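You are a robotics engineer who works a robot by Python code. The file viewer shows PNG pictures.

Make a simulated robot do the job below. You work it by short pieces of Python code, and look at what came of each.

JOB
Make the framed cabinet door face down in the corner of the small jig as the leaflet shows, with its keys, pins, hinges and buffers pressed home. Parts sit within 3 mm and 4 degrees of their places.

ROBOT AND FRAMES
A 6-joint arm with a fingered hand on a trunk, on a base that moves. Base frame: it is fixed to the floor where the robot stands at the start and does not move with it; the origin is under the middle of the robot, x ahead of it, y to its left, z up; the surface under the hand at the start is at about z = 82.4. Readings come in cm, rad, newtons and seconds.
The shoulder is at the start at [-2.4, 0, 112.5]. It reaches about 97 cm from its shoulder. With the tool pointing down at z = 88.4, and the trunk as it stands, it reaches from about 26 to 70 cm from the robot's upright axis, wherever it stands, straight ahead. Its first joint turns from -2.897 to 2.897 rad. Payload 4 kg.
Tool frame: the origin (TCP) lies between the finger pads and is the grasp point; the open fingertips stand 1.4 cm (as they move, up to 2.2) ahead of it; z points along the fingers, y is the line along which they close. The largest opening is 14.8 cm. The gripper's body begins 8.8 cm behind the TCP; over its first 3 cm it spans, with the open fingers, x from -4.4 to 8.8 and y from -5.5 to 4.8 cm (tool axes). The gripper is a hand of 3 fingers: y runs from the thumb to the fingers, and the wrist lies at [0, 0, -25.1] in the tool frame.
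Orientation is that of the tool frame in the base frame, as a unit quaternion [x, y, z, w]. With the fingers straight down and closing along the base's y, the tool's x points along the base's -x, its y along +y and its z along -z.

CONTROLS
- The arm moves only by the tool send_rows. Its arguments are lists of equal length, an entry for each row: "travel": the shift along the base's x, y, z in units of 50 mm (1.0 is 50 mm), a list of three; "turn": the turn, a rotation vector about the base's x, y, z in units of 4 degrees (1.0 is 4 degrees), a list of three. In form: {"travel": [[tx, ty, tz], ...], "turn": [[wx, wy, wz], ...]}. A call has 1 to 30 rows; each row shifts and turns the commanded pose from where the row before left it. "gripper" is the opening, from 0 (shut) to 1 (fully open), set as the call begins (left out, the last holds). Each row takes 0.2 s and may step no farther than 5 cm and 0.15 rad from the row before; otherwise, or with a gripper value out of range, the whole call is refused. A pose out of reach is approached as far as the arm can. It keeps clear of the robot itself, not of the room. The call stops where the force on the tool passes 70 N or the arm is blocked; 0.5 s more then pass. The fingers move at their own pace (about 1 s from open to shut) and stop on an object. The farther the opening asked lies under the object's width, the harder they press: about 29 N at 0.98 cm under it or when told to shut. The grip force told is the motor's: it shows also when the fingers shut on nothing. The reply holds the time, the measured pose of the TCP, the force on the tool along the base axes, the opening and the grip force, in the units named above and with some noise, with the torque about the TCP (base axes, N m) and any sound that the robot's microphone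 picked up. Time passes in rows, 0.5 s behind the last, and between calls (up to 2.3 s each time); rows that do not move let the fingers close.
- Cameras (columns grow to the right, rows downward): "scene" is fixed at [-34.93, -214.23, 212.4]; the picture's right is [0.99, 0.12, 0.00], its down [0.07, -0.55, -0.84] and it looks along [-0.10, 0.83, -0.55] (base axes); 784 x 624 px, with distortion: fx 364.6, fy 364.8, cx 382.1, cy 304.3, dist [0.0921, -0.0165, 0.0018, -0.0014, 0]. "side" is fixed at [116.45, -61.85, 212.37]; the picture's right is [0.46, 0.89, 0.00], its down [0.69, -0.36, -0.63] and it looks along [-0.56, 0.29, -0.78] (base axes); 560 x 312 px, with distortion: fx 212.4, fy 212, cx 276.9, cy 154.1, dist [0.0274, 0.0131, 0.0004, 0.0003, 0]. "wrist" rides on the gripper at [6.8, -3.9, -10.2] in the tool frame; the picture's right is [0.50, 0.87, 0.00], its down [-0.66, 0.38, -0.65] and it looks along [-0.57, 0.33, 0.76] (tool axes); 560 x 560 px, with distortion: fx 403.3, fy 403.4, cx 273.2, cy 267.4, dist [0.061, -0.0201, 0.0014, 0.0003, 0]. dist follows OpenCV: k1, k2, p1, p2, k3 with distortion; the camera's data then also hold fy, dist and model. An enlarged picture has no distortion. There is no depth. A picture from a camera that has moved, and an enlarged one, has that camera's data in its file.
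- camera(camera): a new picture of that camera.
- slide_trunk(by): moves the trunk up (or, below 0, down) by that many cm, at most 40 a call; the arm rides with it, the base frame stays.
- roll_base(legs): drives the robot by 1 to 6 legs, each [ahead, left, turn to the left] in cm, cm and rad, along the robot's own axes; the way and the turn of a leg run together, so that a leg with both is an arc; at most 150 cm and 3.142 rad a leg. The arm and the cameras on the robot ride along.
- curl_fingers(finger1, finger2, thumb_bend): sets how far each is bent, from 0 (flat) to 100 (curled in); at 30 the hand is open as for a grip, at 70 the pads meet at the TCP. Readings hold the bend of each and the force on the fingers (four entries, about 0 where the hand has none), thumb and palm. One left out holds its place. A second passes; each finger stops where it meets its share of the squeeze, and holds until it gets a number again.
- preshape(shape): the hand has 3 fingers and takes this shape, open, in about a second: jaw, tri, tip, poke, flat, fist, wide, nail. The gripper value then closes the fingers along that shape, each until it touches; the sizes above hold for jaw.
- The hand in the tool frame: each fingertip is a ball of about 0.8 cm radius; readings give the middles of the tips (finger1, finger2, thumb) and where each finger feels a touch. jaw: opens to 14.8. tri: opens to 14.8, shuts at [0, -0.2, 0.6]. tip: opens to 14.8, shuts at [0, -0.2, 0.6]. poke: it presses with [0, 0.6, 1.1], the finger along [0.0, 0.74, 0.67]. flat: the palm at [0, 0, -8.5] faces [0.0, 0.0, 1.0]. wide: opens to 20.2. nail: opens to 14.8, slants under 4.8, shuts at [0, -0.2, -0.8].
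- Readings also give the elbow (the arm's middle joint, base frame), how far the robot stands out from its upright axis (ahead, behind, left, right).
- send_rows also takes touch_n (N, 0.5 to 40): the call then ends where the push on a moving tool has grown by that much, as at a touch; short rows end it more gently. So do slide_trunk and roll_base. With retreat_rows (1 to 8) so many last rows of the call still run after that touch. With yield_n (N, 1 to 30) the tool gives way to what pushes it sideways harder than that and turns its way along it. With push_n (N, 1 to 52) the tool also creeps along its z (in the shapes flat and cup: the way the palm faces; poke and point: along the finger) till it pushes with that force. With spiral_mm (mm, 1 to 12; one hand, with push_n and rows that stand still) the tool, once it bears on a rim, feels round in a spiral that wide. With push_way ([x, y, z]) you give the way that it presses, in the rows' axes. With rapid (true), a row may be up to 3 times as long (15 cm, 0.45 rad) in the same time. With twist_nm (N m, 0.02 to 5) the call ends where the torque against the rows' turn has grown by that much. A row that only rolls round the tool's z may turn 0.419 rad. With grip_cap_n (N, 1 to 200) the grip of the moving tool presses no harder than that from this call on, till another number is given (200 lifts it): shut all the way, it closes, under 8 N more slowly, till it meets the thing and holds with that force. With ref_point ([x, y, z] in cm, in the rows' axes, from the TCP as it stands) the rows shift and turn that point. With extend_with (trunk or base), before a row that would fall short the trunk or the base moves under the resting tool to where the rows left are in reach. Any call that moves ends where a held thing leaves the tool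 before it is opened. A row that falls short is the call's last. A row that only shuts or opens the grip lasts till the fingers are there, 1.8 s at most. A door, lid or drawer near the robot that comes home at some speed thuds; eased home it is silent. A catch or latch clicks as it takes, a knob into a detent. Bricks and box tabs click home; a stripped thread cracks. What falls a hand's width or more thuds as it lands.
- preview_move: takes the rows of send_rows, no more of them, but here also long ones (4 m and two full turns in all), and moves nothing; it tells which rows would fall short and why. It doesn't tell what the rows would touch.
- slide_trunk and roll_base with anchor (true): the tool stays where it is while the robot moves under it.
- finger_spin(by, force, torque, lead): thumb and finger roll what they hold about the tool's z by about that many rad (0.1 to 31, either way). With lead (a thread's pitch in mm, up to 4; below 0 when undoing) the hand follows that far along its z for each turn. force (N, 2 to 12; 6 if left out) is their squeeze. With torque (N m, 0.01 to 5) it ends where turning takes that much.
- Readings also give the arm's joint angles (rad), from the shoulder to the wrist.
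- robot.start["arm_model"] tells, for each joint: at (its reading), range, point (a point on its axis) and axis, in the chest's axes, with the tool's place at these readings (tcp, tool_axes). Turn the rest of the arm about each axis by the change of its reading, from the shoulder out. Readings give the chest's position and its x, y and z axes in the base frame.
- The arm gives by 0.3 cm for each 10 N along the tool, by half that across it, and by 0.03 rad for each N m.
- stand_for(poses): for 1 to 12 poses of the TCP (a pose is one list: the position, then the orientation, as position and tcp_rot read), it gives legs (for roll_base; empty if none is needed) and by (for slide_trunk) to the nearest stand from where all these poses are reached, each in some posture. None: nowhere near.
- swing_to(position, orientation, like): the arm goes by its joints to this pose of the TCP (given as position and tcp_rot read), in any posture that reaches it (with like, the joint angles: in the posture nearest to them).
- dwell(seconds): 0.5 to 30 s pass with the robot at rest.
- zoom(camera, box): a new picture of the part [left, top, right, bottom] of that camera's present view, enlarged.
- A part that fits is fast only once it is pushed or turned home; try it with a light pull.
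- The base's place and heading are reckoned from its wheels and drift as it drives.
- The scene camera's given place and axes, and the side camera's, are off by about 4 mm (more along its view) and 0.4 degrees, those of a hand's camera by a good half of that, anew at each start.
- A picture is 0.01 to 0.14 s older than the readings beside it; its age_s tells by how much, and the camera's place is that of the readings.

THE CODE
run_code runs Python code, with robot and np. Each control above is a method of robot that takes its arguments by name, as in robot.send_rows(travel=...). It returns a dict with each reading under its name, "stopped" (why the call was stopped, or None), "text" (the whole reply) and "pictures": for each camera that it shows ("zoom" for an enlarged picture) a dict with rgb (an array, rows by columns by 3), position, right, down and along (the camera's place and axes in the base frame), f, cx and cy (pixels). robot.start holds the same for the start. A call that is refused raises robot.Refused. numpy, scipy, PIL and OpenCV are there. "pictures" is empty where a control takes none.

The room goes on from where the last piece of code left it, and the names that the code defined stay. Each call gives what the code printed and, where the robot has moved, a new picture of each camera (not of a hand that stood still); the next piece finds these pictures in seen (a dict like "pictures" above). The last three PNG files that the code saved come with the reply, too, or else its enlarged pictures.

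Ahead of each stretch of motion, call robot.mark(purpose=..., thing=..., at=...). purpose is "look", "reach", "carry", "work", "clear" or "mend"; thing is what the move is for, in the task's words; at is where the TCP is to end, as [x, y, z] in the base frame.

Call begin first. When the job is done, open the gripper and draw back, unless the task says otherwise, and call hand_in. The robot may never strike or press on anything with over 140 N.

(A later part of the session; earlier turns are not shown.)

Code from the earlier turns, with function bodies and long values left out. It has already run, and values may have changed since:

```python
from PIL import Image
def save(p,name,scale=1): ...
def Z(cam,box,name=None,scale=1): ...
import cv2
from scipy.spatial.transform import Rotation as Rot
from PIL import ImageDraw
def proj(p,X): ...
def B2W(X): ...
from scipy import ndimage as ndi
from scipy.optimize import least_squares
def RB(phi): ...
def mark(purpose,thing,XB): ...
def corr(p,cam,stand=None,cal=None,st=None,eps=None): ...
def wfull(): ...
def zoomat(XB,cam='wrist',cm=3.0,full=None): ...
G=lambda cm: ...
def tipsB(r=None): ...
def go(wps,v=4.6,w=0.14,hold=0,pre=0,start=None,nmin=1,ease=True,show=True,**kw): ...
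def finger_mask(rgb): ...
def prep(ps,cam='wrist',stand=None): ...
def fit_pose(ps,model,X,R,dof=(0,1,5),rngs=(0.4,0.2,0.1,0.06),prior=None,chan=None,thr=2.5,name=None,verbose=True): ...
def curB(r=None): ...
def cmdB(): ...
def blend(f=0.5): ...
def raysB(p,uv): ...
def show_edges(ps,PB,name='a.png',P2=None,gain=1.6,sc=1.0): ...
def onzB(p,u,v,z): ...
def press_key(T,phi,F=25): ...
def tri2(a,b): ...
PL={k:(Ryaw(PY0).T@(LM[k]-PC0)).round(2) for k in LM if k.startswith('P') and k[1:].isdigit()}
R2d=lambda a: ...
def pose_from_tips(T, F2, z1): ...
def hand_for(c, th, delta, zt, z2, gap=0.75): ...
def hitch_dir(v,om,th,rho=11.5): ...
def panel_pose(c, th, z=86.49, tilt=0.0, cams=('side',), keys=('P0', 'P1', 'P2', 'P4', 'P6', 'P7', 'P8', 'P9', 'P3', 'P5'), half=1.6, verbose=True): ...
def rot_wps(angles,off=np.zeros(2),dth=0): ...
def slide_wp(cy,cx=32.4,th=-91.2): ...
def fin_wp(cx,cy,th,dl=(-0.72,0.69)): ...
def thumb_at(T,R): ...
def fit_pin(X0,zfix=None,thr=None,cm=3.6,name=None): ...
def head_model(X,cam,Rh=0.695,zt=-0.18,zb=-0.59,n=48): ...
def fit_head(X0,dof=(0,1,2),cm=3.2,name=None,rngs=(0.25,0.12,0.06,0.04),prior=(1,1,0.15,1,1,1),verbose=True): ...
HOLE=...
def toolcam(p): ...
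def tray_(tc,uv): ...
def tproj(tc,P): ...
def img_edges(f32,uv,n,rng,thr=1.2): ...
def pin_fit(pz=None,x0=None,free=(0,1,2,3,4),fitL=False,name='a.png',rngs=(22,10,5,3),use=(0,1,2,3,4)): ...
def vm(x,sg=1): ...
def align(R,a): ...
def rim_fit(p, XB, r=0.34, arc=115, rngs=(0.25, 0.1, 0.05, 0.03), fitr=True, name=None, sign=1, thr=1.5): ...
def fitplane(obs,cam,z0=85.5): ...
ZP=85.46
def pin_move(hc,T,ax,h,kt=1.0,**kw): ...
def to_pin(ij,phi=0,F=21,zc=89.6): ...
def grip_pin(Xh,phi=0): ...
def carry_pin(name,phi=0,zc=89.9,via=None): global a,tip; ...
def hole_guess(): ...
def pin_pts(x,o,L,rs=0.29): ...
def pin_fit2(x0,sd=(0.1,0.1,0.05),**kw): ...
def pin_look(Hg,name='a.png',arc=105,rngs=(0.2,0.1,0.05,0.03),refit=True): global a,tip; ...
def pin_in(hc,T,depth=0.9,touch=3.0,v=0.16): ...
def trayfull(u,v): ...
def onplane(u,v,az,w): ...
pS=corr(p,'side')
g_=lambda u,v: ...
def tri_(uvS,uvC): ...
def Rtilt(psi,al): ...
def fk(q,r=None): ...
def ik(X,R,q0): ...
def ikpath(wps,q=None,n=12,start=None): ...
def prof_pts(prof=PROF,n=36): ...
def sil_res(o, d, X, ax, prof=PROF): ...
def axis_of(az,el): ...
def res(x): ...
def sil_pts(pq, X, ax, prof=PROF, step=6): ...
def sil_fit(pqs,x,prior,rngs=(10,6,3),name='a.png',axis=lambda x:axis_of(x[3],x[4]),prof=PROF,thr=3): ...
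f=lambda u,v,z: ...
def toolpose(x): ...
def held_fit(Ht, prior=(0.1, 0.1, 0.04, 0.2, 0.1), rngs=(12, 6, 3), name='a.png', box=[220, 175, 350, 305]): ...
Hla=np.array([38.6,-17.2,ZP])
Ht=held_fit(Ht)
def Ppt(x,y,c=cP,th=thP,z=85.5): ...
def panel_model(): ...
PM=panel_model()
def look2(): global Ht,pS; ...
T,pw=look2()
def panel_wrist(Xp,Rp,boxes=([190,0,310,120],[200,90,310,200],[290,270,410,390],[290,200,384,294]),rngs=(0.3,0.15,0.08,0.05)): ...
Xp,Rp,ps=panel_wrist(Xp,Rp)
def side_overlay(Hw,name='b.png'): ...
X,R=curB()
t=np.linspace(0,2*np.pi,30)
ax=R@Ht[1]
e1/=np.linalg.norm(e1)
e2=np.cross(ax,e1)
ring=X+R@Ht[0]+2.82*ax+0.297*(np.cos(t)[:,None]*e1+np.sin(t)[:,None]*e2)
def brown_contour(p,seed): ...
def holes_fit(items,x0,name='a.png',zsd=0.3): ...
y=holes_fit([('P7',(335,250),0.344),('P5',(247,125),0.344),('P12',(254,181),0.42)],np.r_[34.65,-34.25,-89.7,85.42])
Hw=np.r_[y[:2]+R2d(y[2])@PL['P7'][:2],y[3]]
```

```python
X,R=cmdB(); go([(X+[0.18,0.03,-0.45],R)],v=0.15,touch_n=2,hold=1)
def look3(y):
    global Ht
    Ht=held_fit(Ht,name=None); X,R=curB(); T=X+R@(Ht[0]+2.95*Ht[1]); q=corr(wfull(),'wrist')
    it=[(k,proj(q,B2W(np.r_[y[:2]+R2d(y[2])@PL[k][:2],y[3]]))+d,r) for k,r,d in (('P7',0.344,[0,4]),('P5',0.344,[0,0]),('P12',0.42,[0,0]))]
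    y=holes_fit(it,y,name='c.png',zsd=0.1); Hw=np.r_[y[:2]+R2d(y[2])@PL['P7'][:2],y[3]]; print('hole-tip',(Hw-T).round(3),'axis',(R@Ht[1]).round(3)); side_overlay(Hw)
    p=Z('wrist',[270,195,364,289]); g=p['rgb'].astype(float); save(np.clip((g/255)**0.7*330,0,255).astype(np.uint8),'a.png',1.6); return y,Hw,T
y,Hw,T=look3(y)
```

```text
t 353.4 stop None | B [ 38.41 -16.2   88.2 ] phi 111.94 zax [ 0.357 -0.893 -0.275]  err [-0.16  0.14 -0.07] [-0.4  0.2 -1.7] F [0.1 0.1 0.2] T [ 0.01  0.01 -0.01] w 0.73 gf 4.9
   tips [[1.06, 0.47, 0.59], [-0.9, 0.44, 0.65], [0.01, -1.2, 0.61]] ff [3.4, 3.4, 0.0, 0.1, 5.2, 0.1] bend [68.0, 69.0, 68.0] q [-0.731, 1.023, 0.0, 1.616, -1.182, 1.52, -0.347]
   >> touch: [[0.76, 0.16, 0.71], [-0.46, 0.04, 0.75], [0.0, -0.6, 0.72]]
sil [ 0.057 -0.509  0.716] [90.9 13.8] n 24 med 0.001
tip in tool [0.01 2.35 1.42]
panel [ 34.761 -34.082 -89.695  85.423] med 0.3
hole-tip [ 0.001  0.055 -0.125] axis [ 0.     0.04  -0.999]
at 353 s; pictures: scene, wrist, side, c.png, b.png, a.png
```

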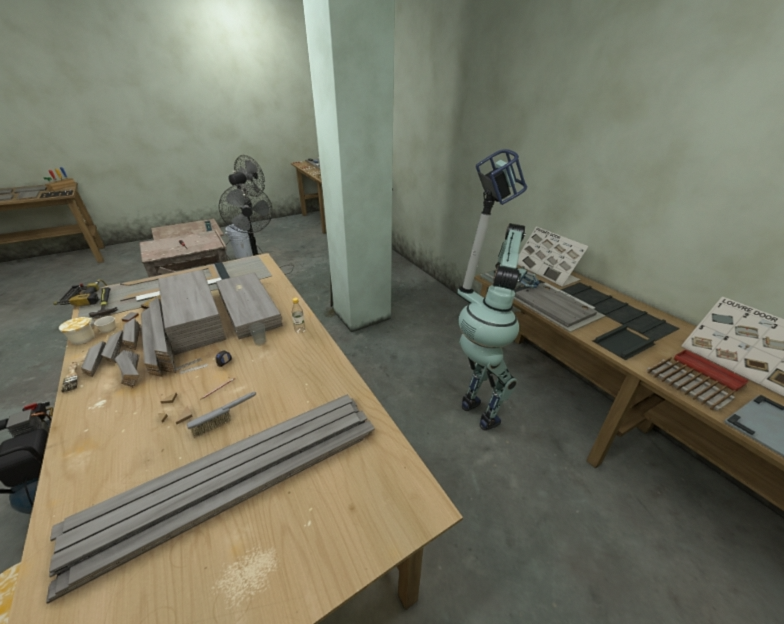

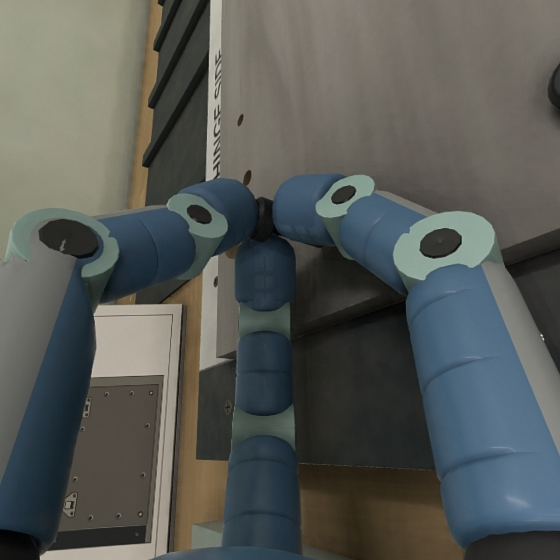

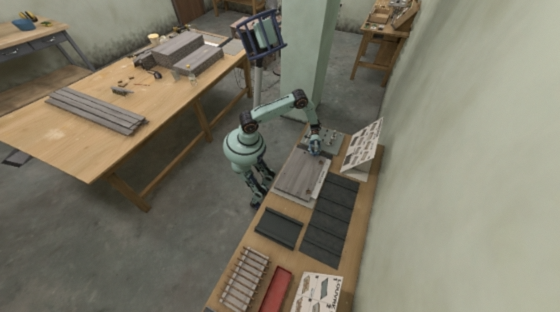

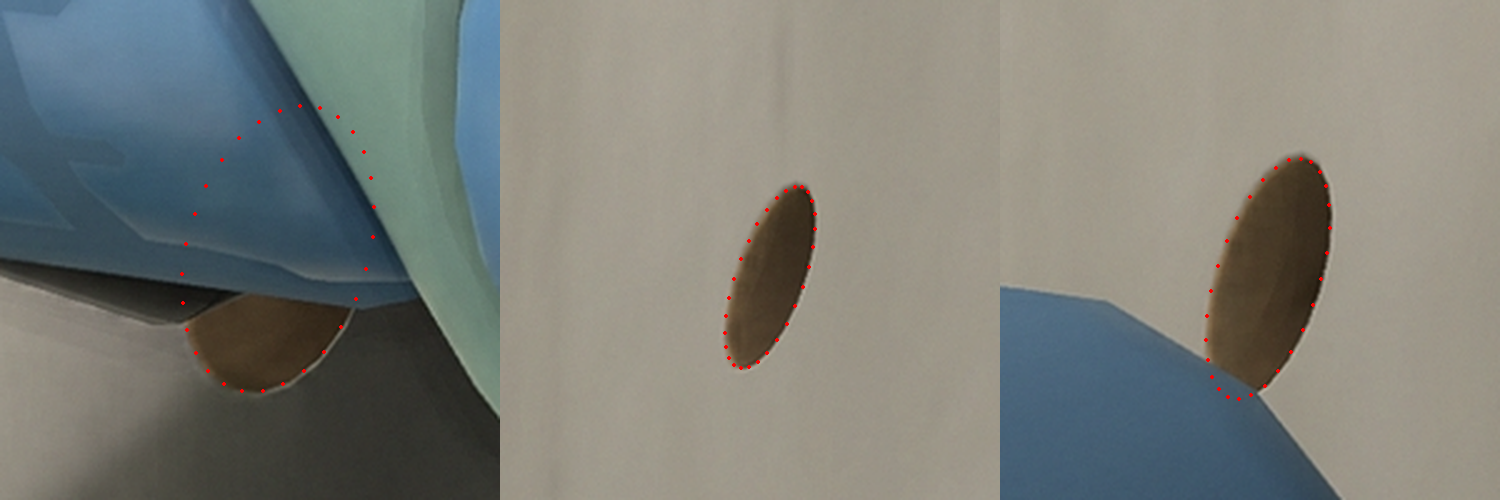

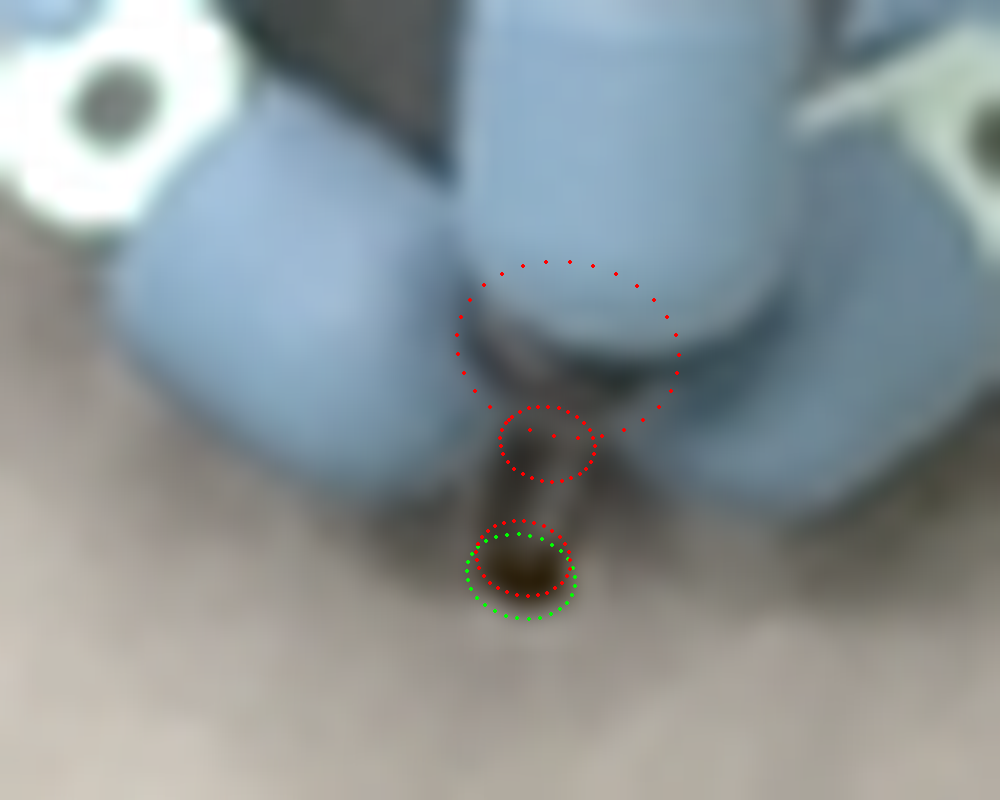

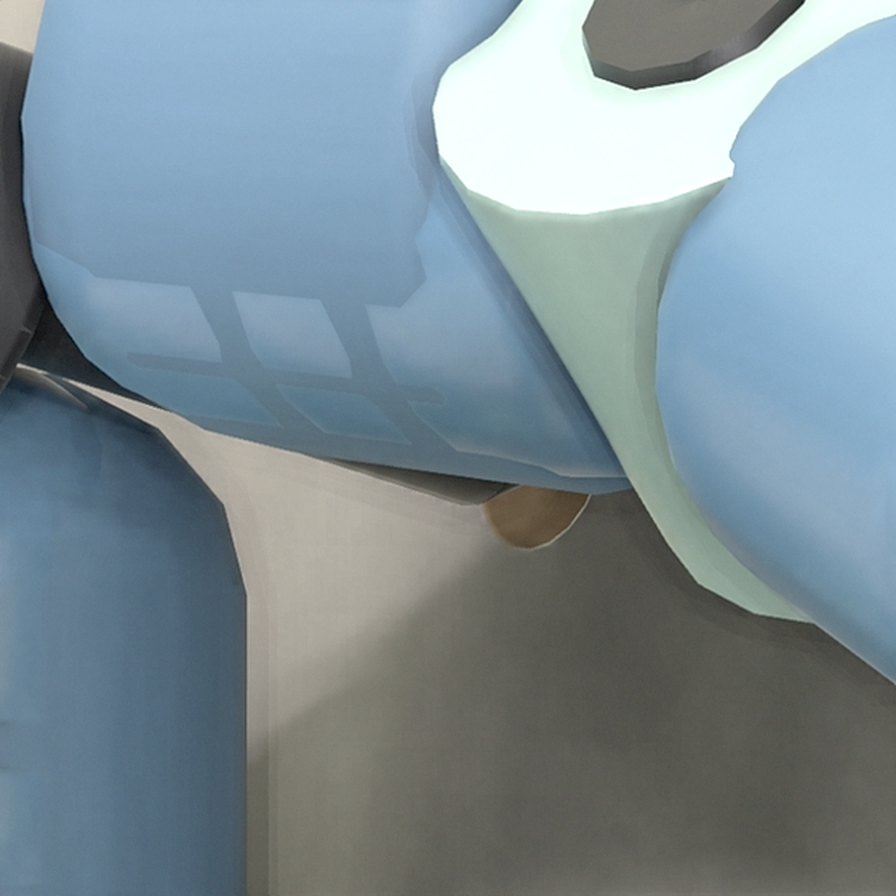

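```python
X,R=cmdB(); go([(X+[0.0,0.05,-0.1],R),(X+[0.0,0.06,-0.42],R)],v=0.1,touch_n=1.8,ease=False)
y,Hw,T=look3(y)
```

```text
t 354.7 stop None | B [ 38.46 -16.27  87.88] phi 111.53 zax [ 0.36  -0.892 -0.274]  err [-0.12  0.01  0.03] [-0.7 -2.8  0.5] F [0.3 0.9 1.1] T [-0.03  0.02  0.01] w 0.73 gf 5.0
   tips [[1.01, 0.52, 0.62], [-0.9, 0.44, 0.65], [0.01, -1.2, 0.61]] ff [2.9, 3.1, 0.0, 0.0, 5.9, 0.1] bend [68.0, 69.0, 68.0] q [-0.73, 1.035, 0.0, 1.607, -1.183, 1.52, -0.347]
   >> touch: [[0.69, -0.05, 0.53], [-0.56, 0.03, 0.7], [0.05, -0.67, 0.67]]
sil [ 0.045 -0.54   0.727] [91.2 14.5] n 18 med 0.001
tip in tool [-0.01  2.32  1.46]
panel [ 34.829 -34.253 -89.604  85.475] med 0.29
hole-tip [-0.053 -0.006  0.22 ] axis [ 0.01   0.031 -0.999]
at 355 s; pictures: scene, wrist, side, c.png, b.png, a.png
```

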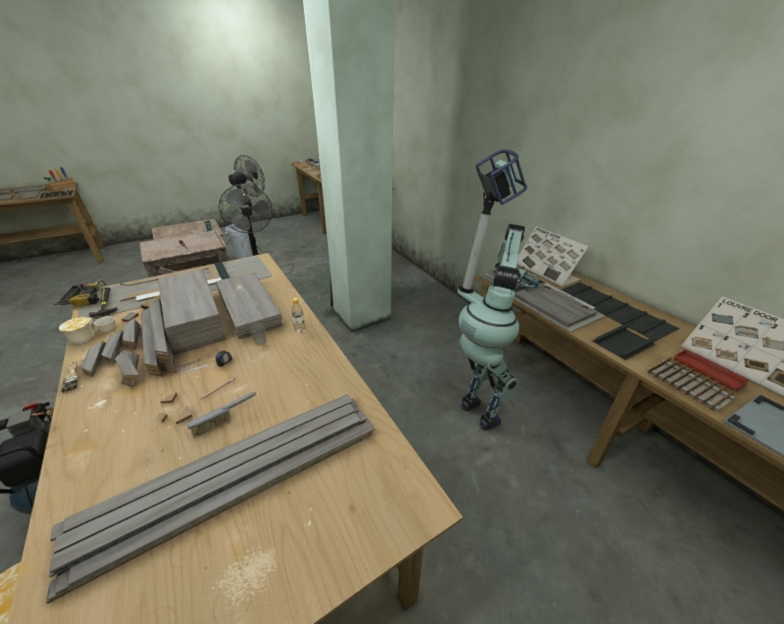

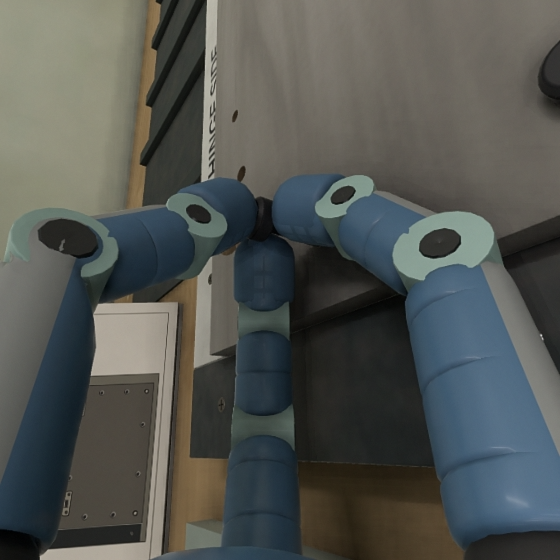

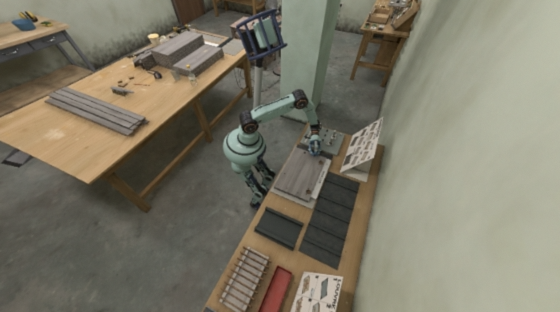

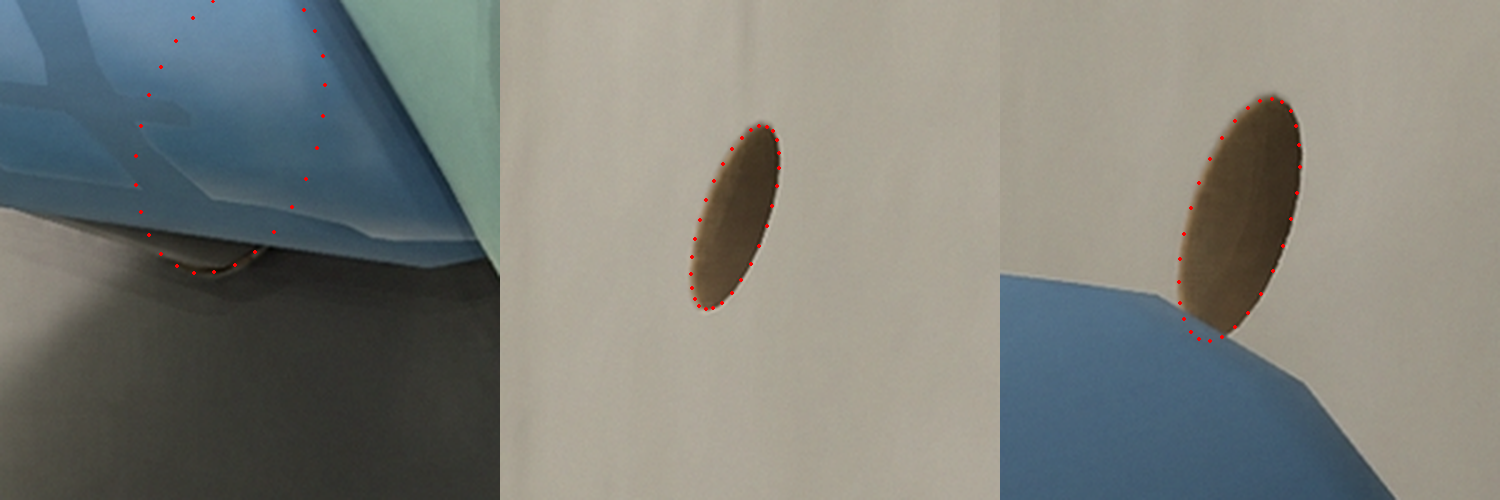

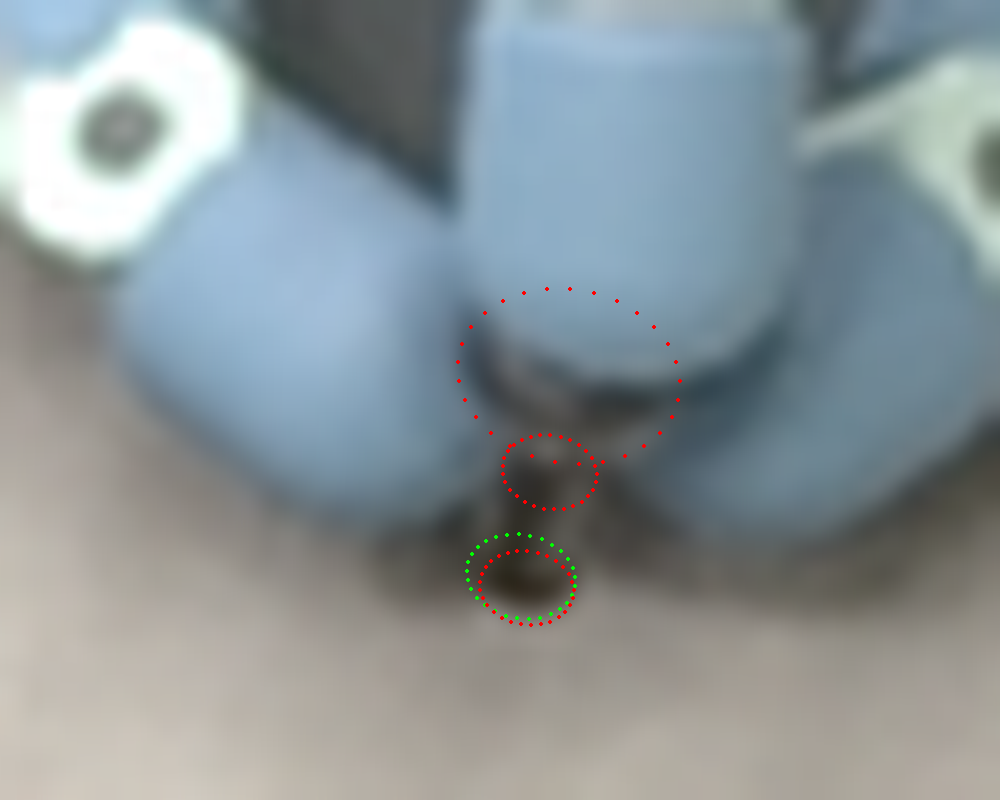

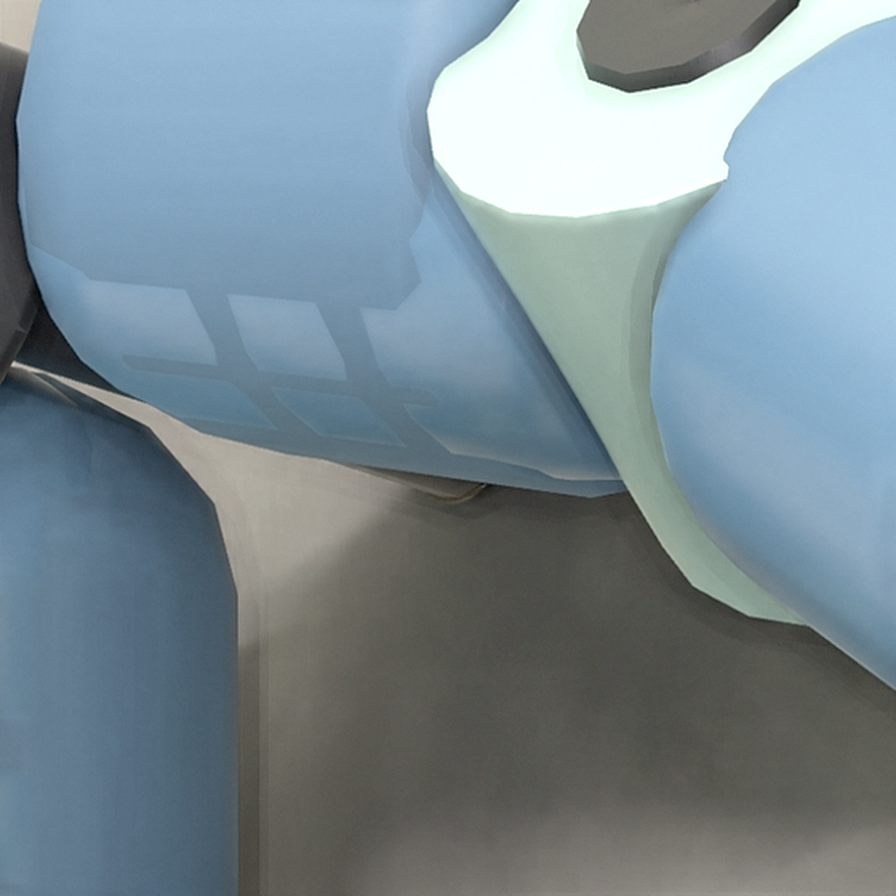

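```python
X,R=cmdB(); go([(X+[-0.07,0.0,-0.04],R),(X+[-0.07,0.01,-0.3],R)],v=0.08,touch_n=2.0,ease=False)
p=Z('wrist',[220,175,350,305]); g=p['rgb'].astype(float); save(np.clip((g/255)**0.7*330,0,255).astype(np.uint8),'a.png',1.5)
side_overlay(Hw)
```

```text
t 355.9 stop None | B [ 38.37 -16.27  87.49] phi 111.69 zax [ 0.358 -0.892 -0.275]  err [-0.13  0.01 -0.06] [ 0.1 -1.2 -0.9] F [-0.4 -0.3  0.2] T [0.   0.   0.01] w 0.72 gf 5.0
   tips [[1.01, 0.52, 0.62], [-0.9, 0.44, 0.65], [0.01, -1.2, 0.61]] ff [3.1, 2.8, 0.0, 0.1, 5.0, 0.1] bend [68.0, 69.0, 68.0] q [-0.731, 1.038, 0.0, 1.607, -1.183, 1.517, -0.342]
   >> touch: [[0.75, 0.0, 0.63], [-0.46, -0.05, 0.71], [0.01, -0.53, 0.77]]
at 356 s; pictures: scene, wrist, side, a.png, b.png
```

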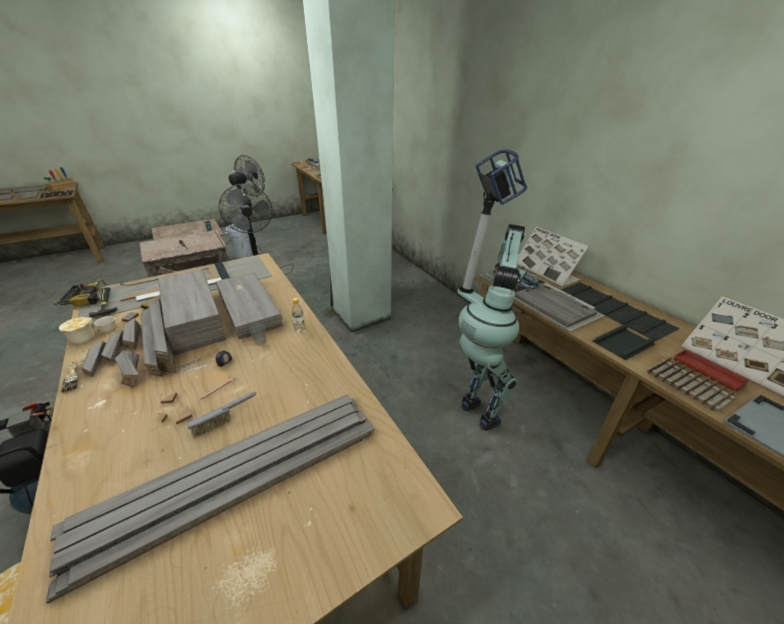

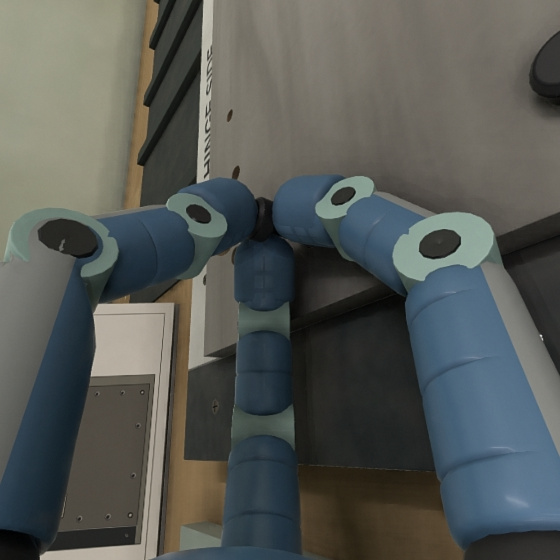

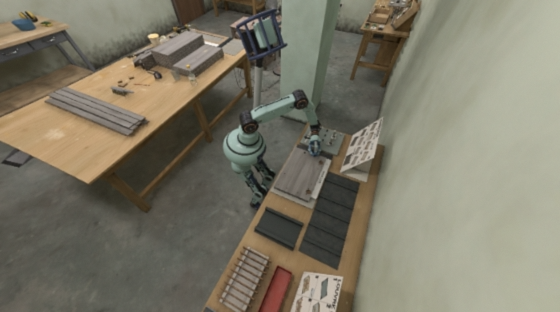

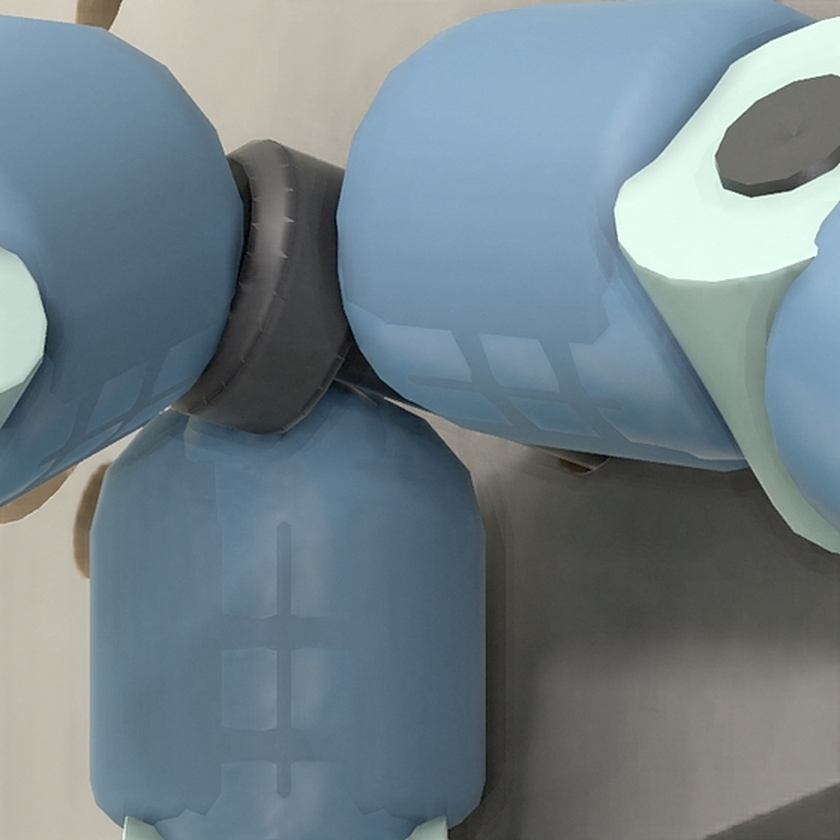

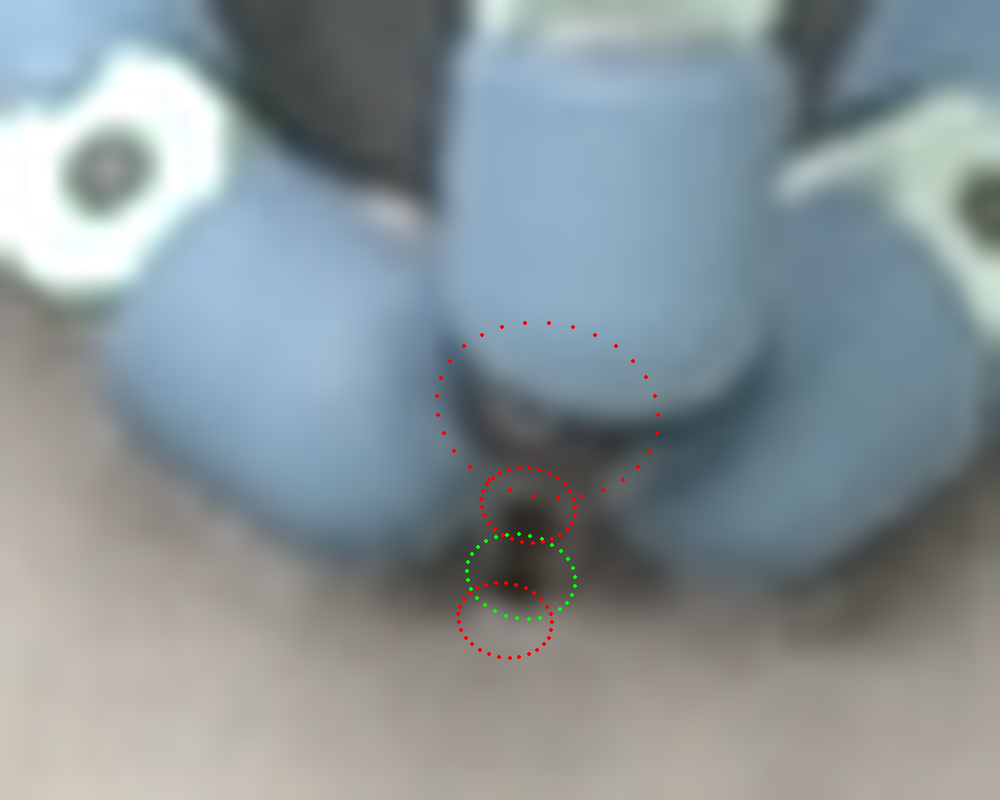

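```python
X,R=cmdB(); go([(X+[0.0,0.02,-0.4],R)],v=0.08,touch_n=2.5,ease=False)
print(tipsB())
```

```text
t 357.4 stop stopped in row 5: the force on the tool changed by as much as was asked; the commanded pose now lies on the row's line, as far along as the tool got | B [ 38.45 -16.29  87.47] phi 112.08 zax [ 0.356 -0.893 -0.276]  F [ 0.1 -0.3  1.6] T [-0.02  0.03 -0.03] w 0.71 gf 5.1
   tips [[1.1, 0.5, 0.6], [-0.9, 0.44, 0.65], [0.01, -1.2, 0.61]] ff [5.1, 2.7, 0.1, 0.0, 5.5, 0.1] bend [68.0, 69.0, 68.0] q [-0.73, 1.042, 0.0, 1.602, -1.183, 1.517, -0.344]
   >> touch: [[0.7, 0.0, 0.65], [-0.51, -0.04, 0.71], [0.06, -0.61, 0.71]]
   >> stopped in row 5: the force on the tool changed by as much as was asked; the commanded pose now lies on the row's line, as far along as the tool got
[[ 37.5951835  -17.11004002  86.82122716]
 [ 39.47633135 -16.42761555  86.86221013]
 [ 38.78695747 -17.14843112  88.45107405]]
at 357 s; pictures: scene, wrist, side
```

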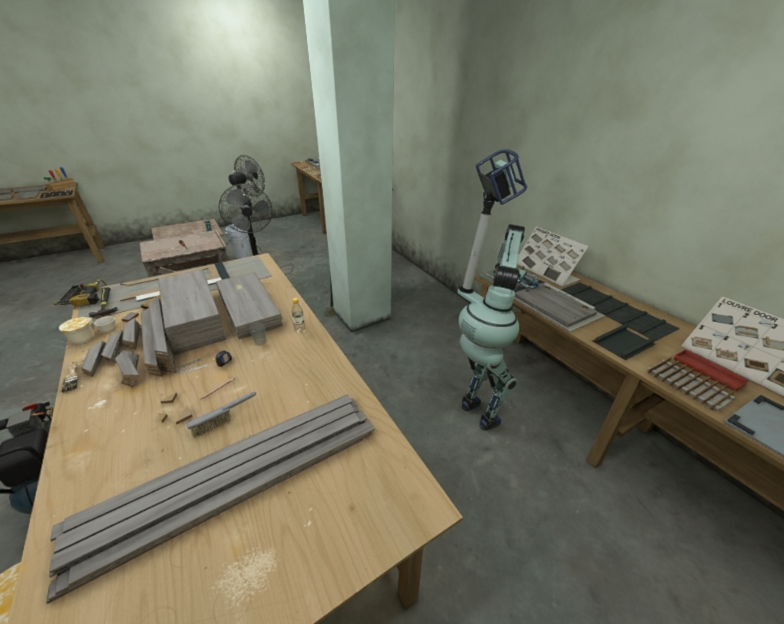

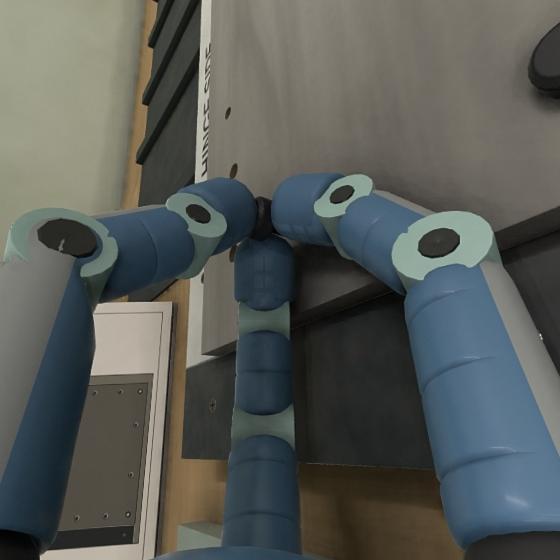

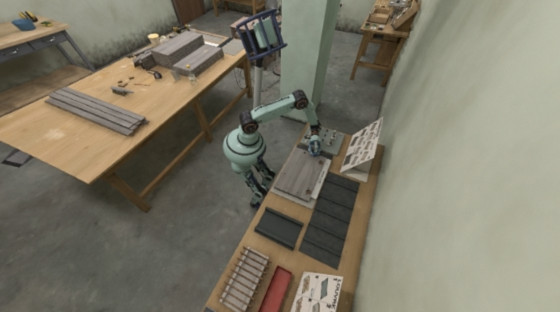

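```python
X,R=cmdB(); bk=np.array([-0.375,0.927,0]); mark('mend','pin',[38.7,-17.05,89.6])
go([(X+[0,0,0.22],R),(X+1.0*bk+[0,0,0.3],R),(X+2.2*bk+[0,0,0.7],R)],v=[0.25,0.6,1.0],gripper=G(1.7),grip_cap_n=12,ease=False)
p=Z('wrist',[200,120,360,280],'a.png',1.5)
```

```text
t 358.5 stop None | B [ 37.43 -14.22  88.04] phi 111.80 zax [ 0.358 -0.891 -0.277]  err [-0.22  0.03 -0.11] [ 2.4 -1.1  1.8] F [-0.3  1.   0.8] T [0.01 0.02 0.02] w 1.71 gf 0.1
   tips [[1.4, 0.79, 0.59], [-1.42, 0.77, 0.57], [0.02, -1.65, 0.58]] ff [0.1, 0.1, 0.1, 0.0, 0.0, 0.0] bend [65.0, 66.0, 65.0] q [-0.77, 1.042, 0.0, 1.58, -1.147, 1.545, -0.358]
at 359 s; pictures: scene, wrist, side, a.png
```

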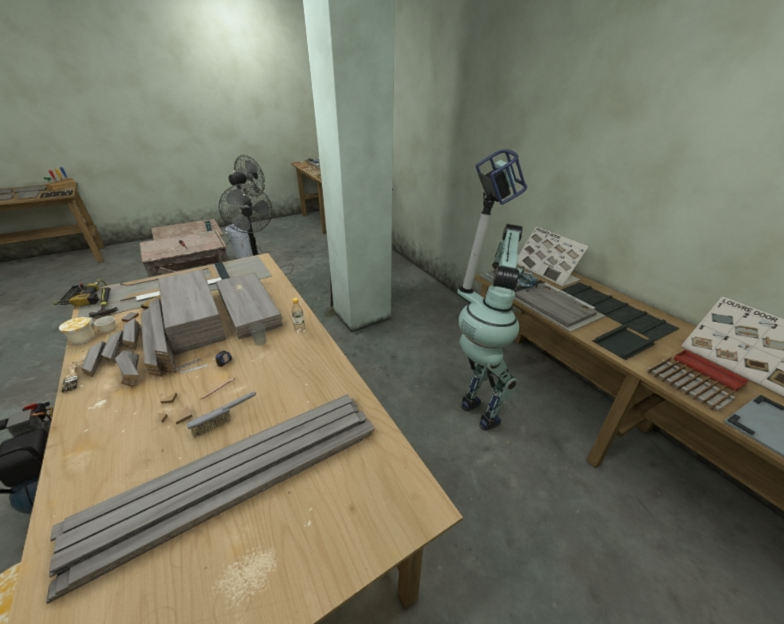

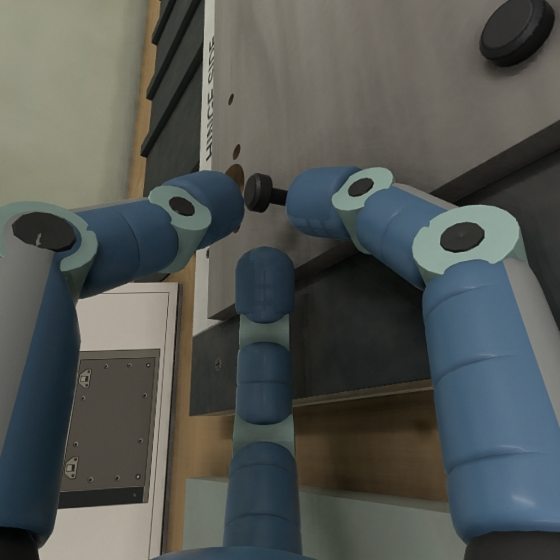

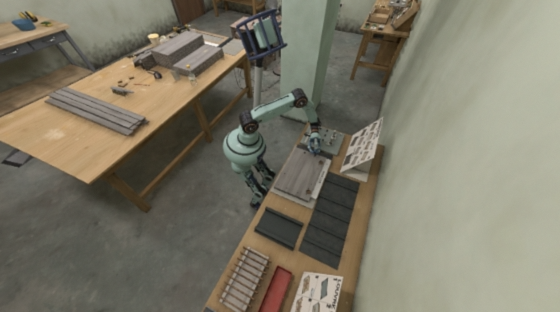

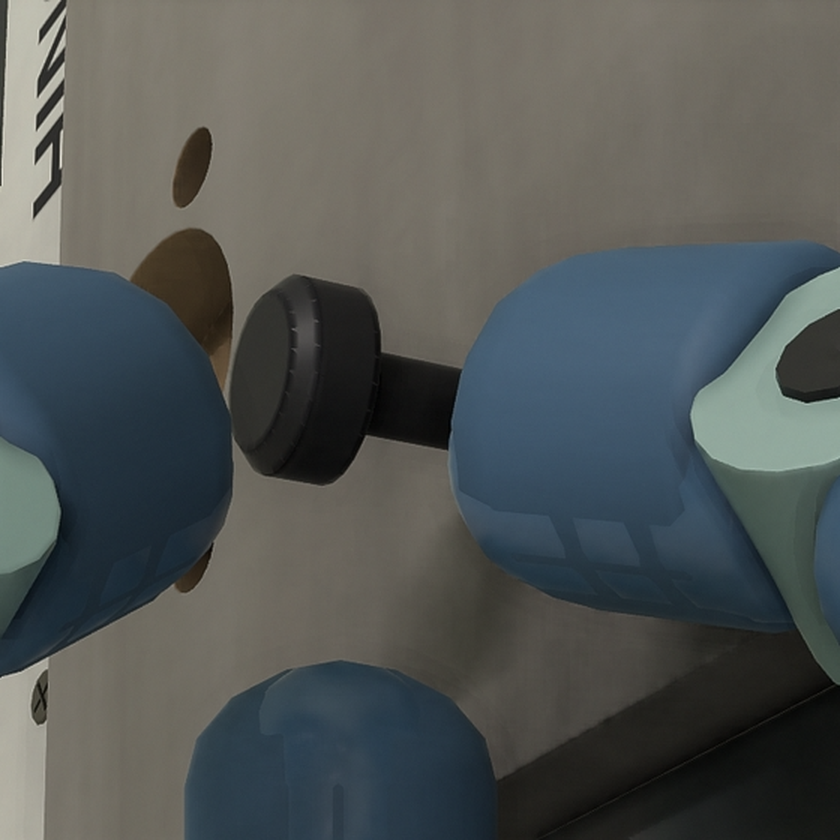

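```python
X,R=cmdB(); Rm=Rot.from_rotvec(0.45*Rot.from_matrix(RB(70)@R.T).as_rotvec()).as_matrix()@R
go([(X+[0,0,1.8],R),([38.0,-15.3,91.3],Rm),([38.65,-17.0,90.6],70),([38.65,-17.05,89.75],70)],v=[2,2,2,1],w=0.14,gripper=G(2.0))
blend(0.8)
Xh,info=fit_head(np.array([38.65,-17.1,87.6]),name='a.png',rngs=(0.4,0.2,0.1,0.06,0.04))
```

```text
t 361.8 stop None | B [ 38.38 -17.03  89.56] phi 69.97 zax [ 0.003  0.004 -1.   ]  err [-0.27  0.02 -0.19] [ 3.6 -3.1 -0.6] F [-0.1 -0.3 -0.1] T [ 0.02  0.02 -0.04] w 2.01 gf 0.0
   tips [[1.54, 0.9, 0.67], [-1.65, 0.96, 0.62], [0.03, -1.86, 0.59]] ff [0.0, 0.0, 0.0, 0.0, 0.1, 0.0] bend [65.0, 65.0, 64.0] q [-0.271, 0.511, 0.0, 1.874, -0.056, 0.625, -0.904]
fit n 24 inl 23 med 0.004 X [ 39.062 -16.899  87.582] yaw 0.00 normal [0. 0. 1.]
at 362 s; pictures: scene, wrist, side, a.png
```

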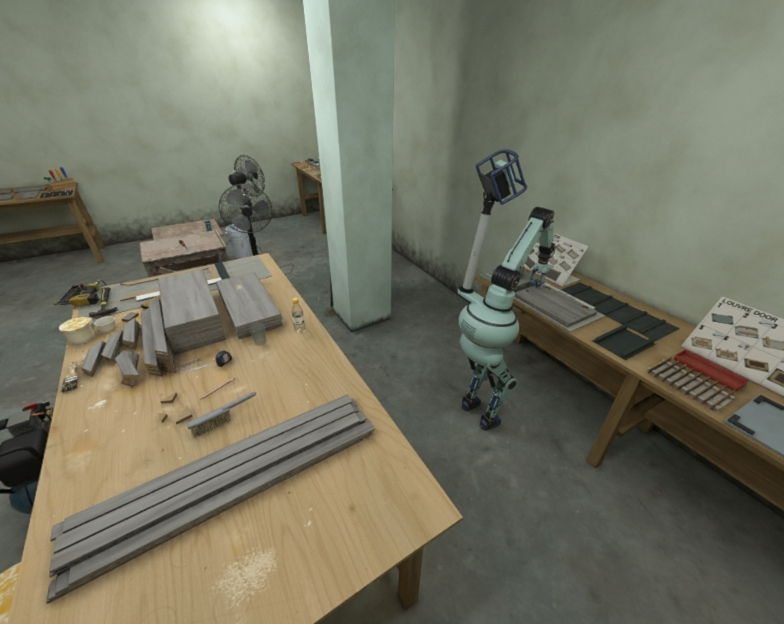

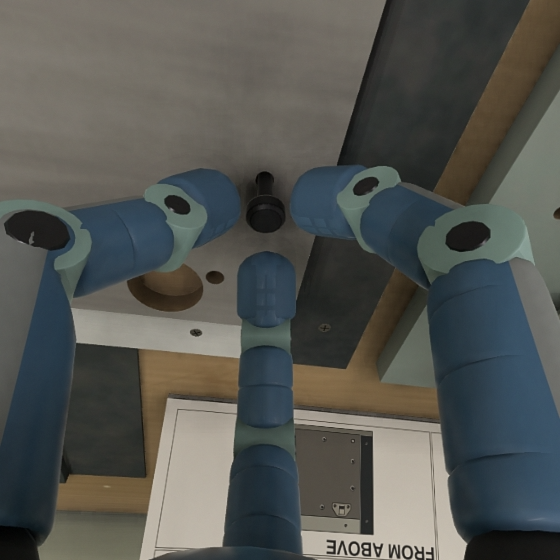

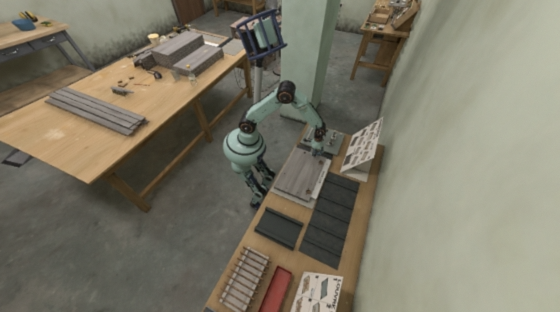

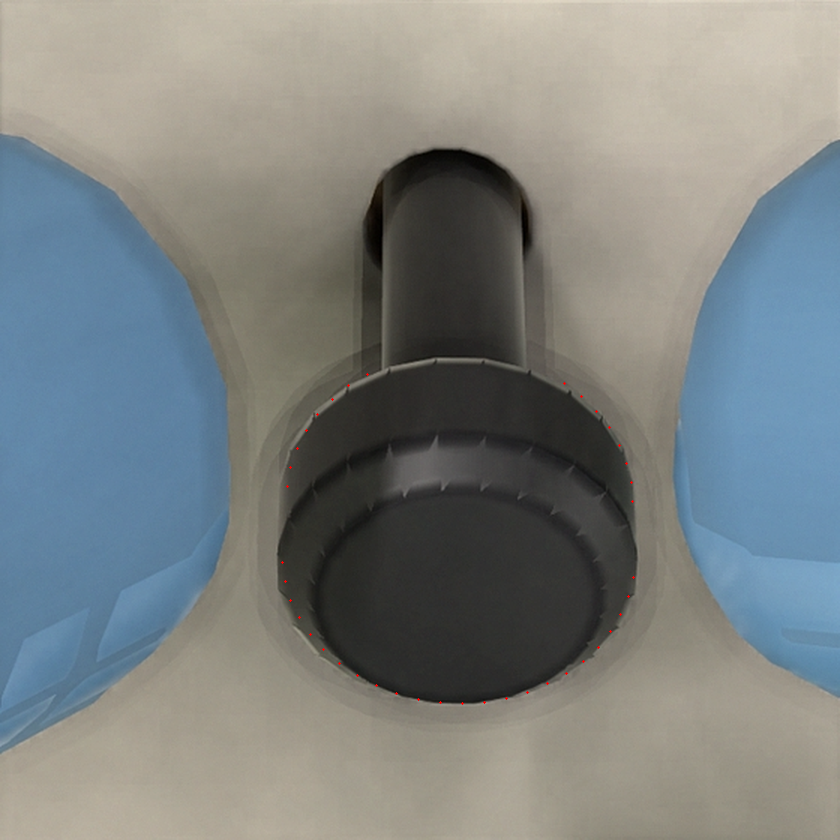

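```python
p=Z('wrist',[220,155,314,249]); pq=prep([p])[0]
hc,hr=rim_fit(p,np.array([38.65,-17.0,ZP]),r=0.344,fitr=False,arc=95,rngs=(0.3,0.15,0.06,0.03),name='b.png')
ax_t=lambda x: (lambda v: v/np.linalg.norm(v))(np.array([x[3],x[4],-1.]))
PROFV=[(0,0.56),(0.15,0.695),(0.61,0.695),(0.611,0.297),(1.9,0.297),(1.91,0.297)]
for z0 in (87.6,87.9):
    x0=np.r_[onzB(pq,272,372,z0),-0.1,0]
    x=sil_fit([pq],x0,prior=(1,1,1,1,1),rngs=(14,8,4,3),axis=ax_t,prof=PROFV,name='a.png',thr=2); t=(x[2]-ZP)/-ax_t(x)[2]; print('at surface',(x[:3]+t*ax_t(x)).round(2),'depth',2.95-t)
```

```text
rim [ 38.652 -17.036   0.344] n 47 inl 44
sil [ 38.644 -16.963  88.128] [-0.3 -1.3] n 127 med 0.005
at surface [ 38.63 -17.02  85.46] depth 0.2817198353182726
sil [ 38.644 -16.963  88.127] [-0.3 -1.3] n 127 med 0.005
at surface [ 38.63 -17.02  85.46] depth 0.2822692116006089
at 362 s; pictures: b.png, a.png
```

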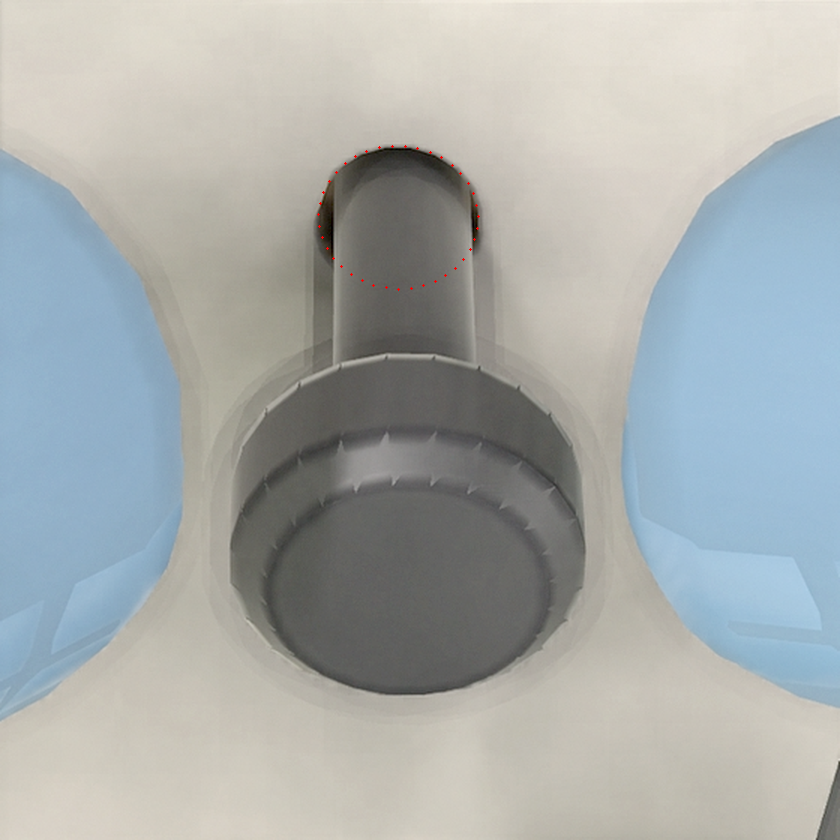

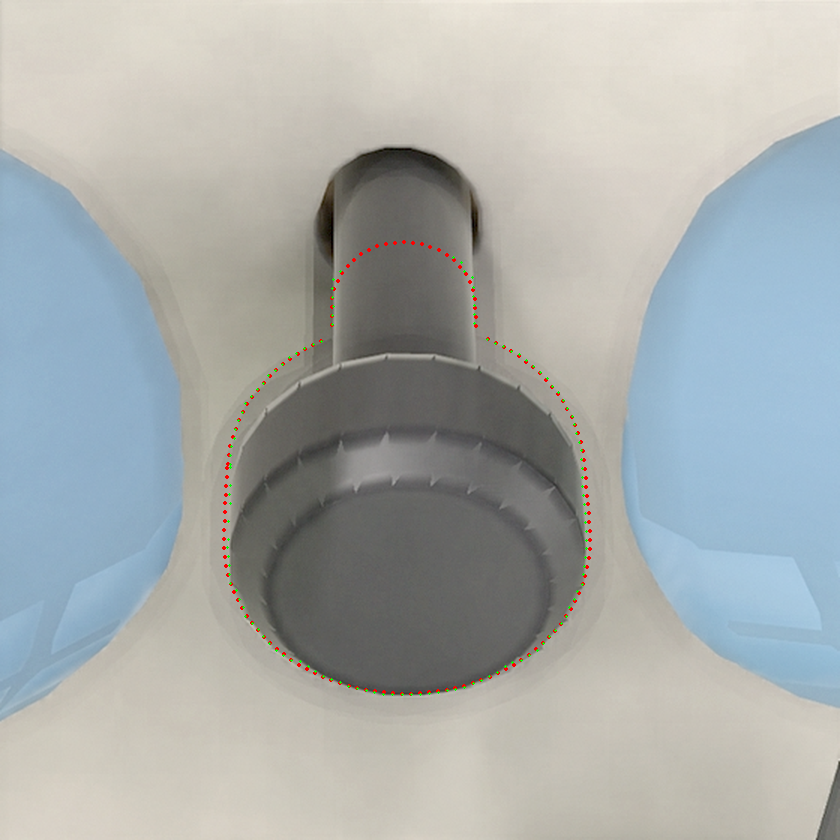

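```python
ax_h=lambda x: (lambda v: v/np.linalg.norm(v))(hc+[x[3],x[4],0]-x[:3])
for z0 in (87.6,87.9):
    x0=np.r_[onzB(pq,272,390,z0),0,0]
    x=sil_fit([pq],x0,prior=(1,1,1,0.03,0.03),rngs=(8,5,3,2),axis=ax_h,prof=PROFV,name='a.png',thr=6); print(ax_h(x).round(3),'depth',2.95-np.linalg.norm(x[:3]-hc))
```

```text
sil [ 39.062 -16.895  87.718] [-3.9  0.1] n 129 med 0.003
[-0.207 -0.06  -0.976] depth 0.6506311701767684
sil [ 39.063 -16.895  87.718] [-4.2  0.1] n 130 med 0.003
[-0.209 -0.061 -0.976] depth 0.6502430479736194
at 362 s; pictures: a.png
```

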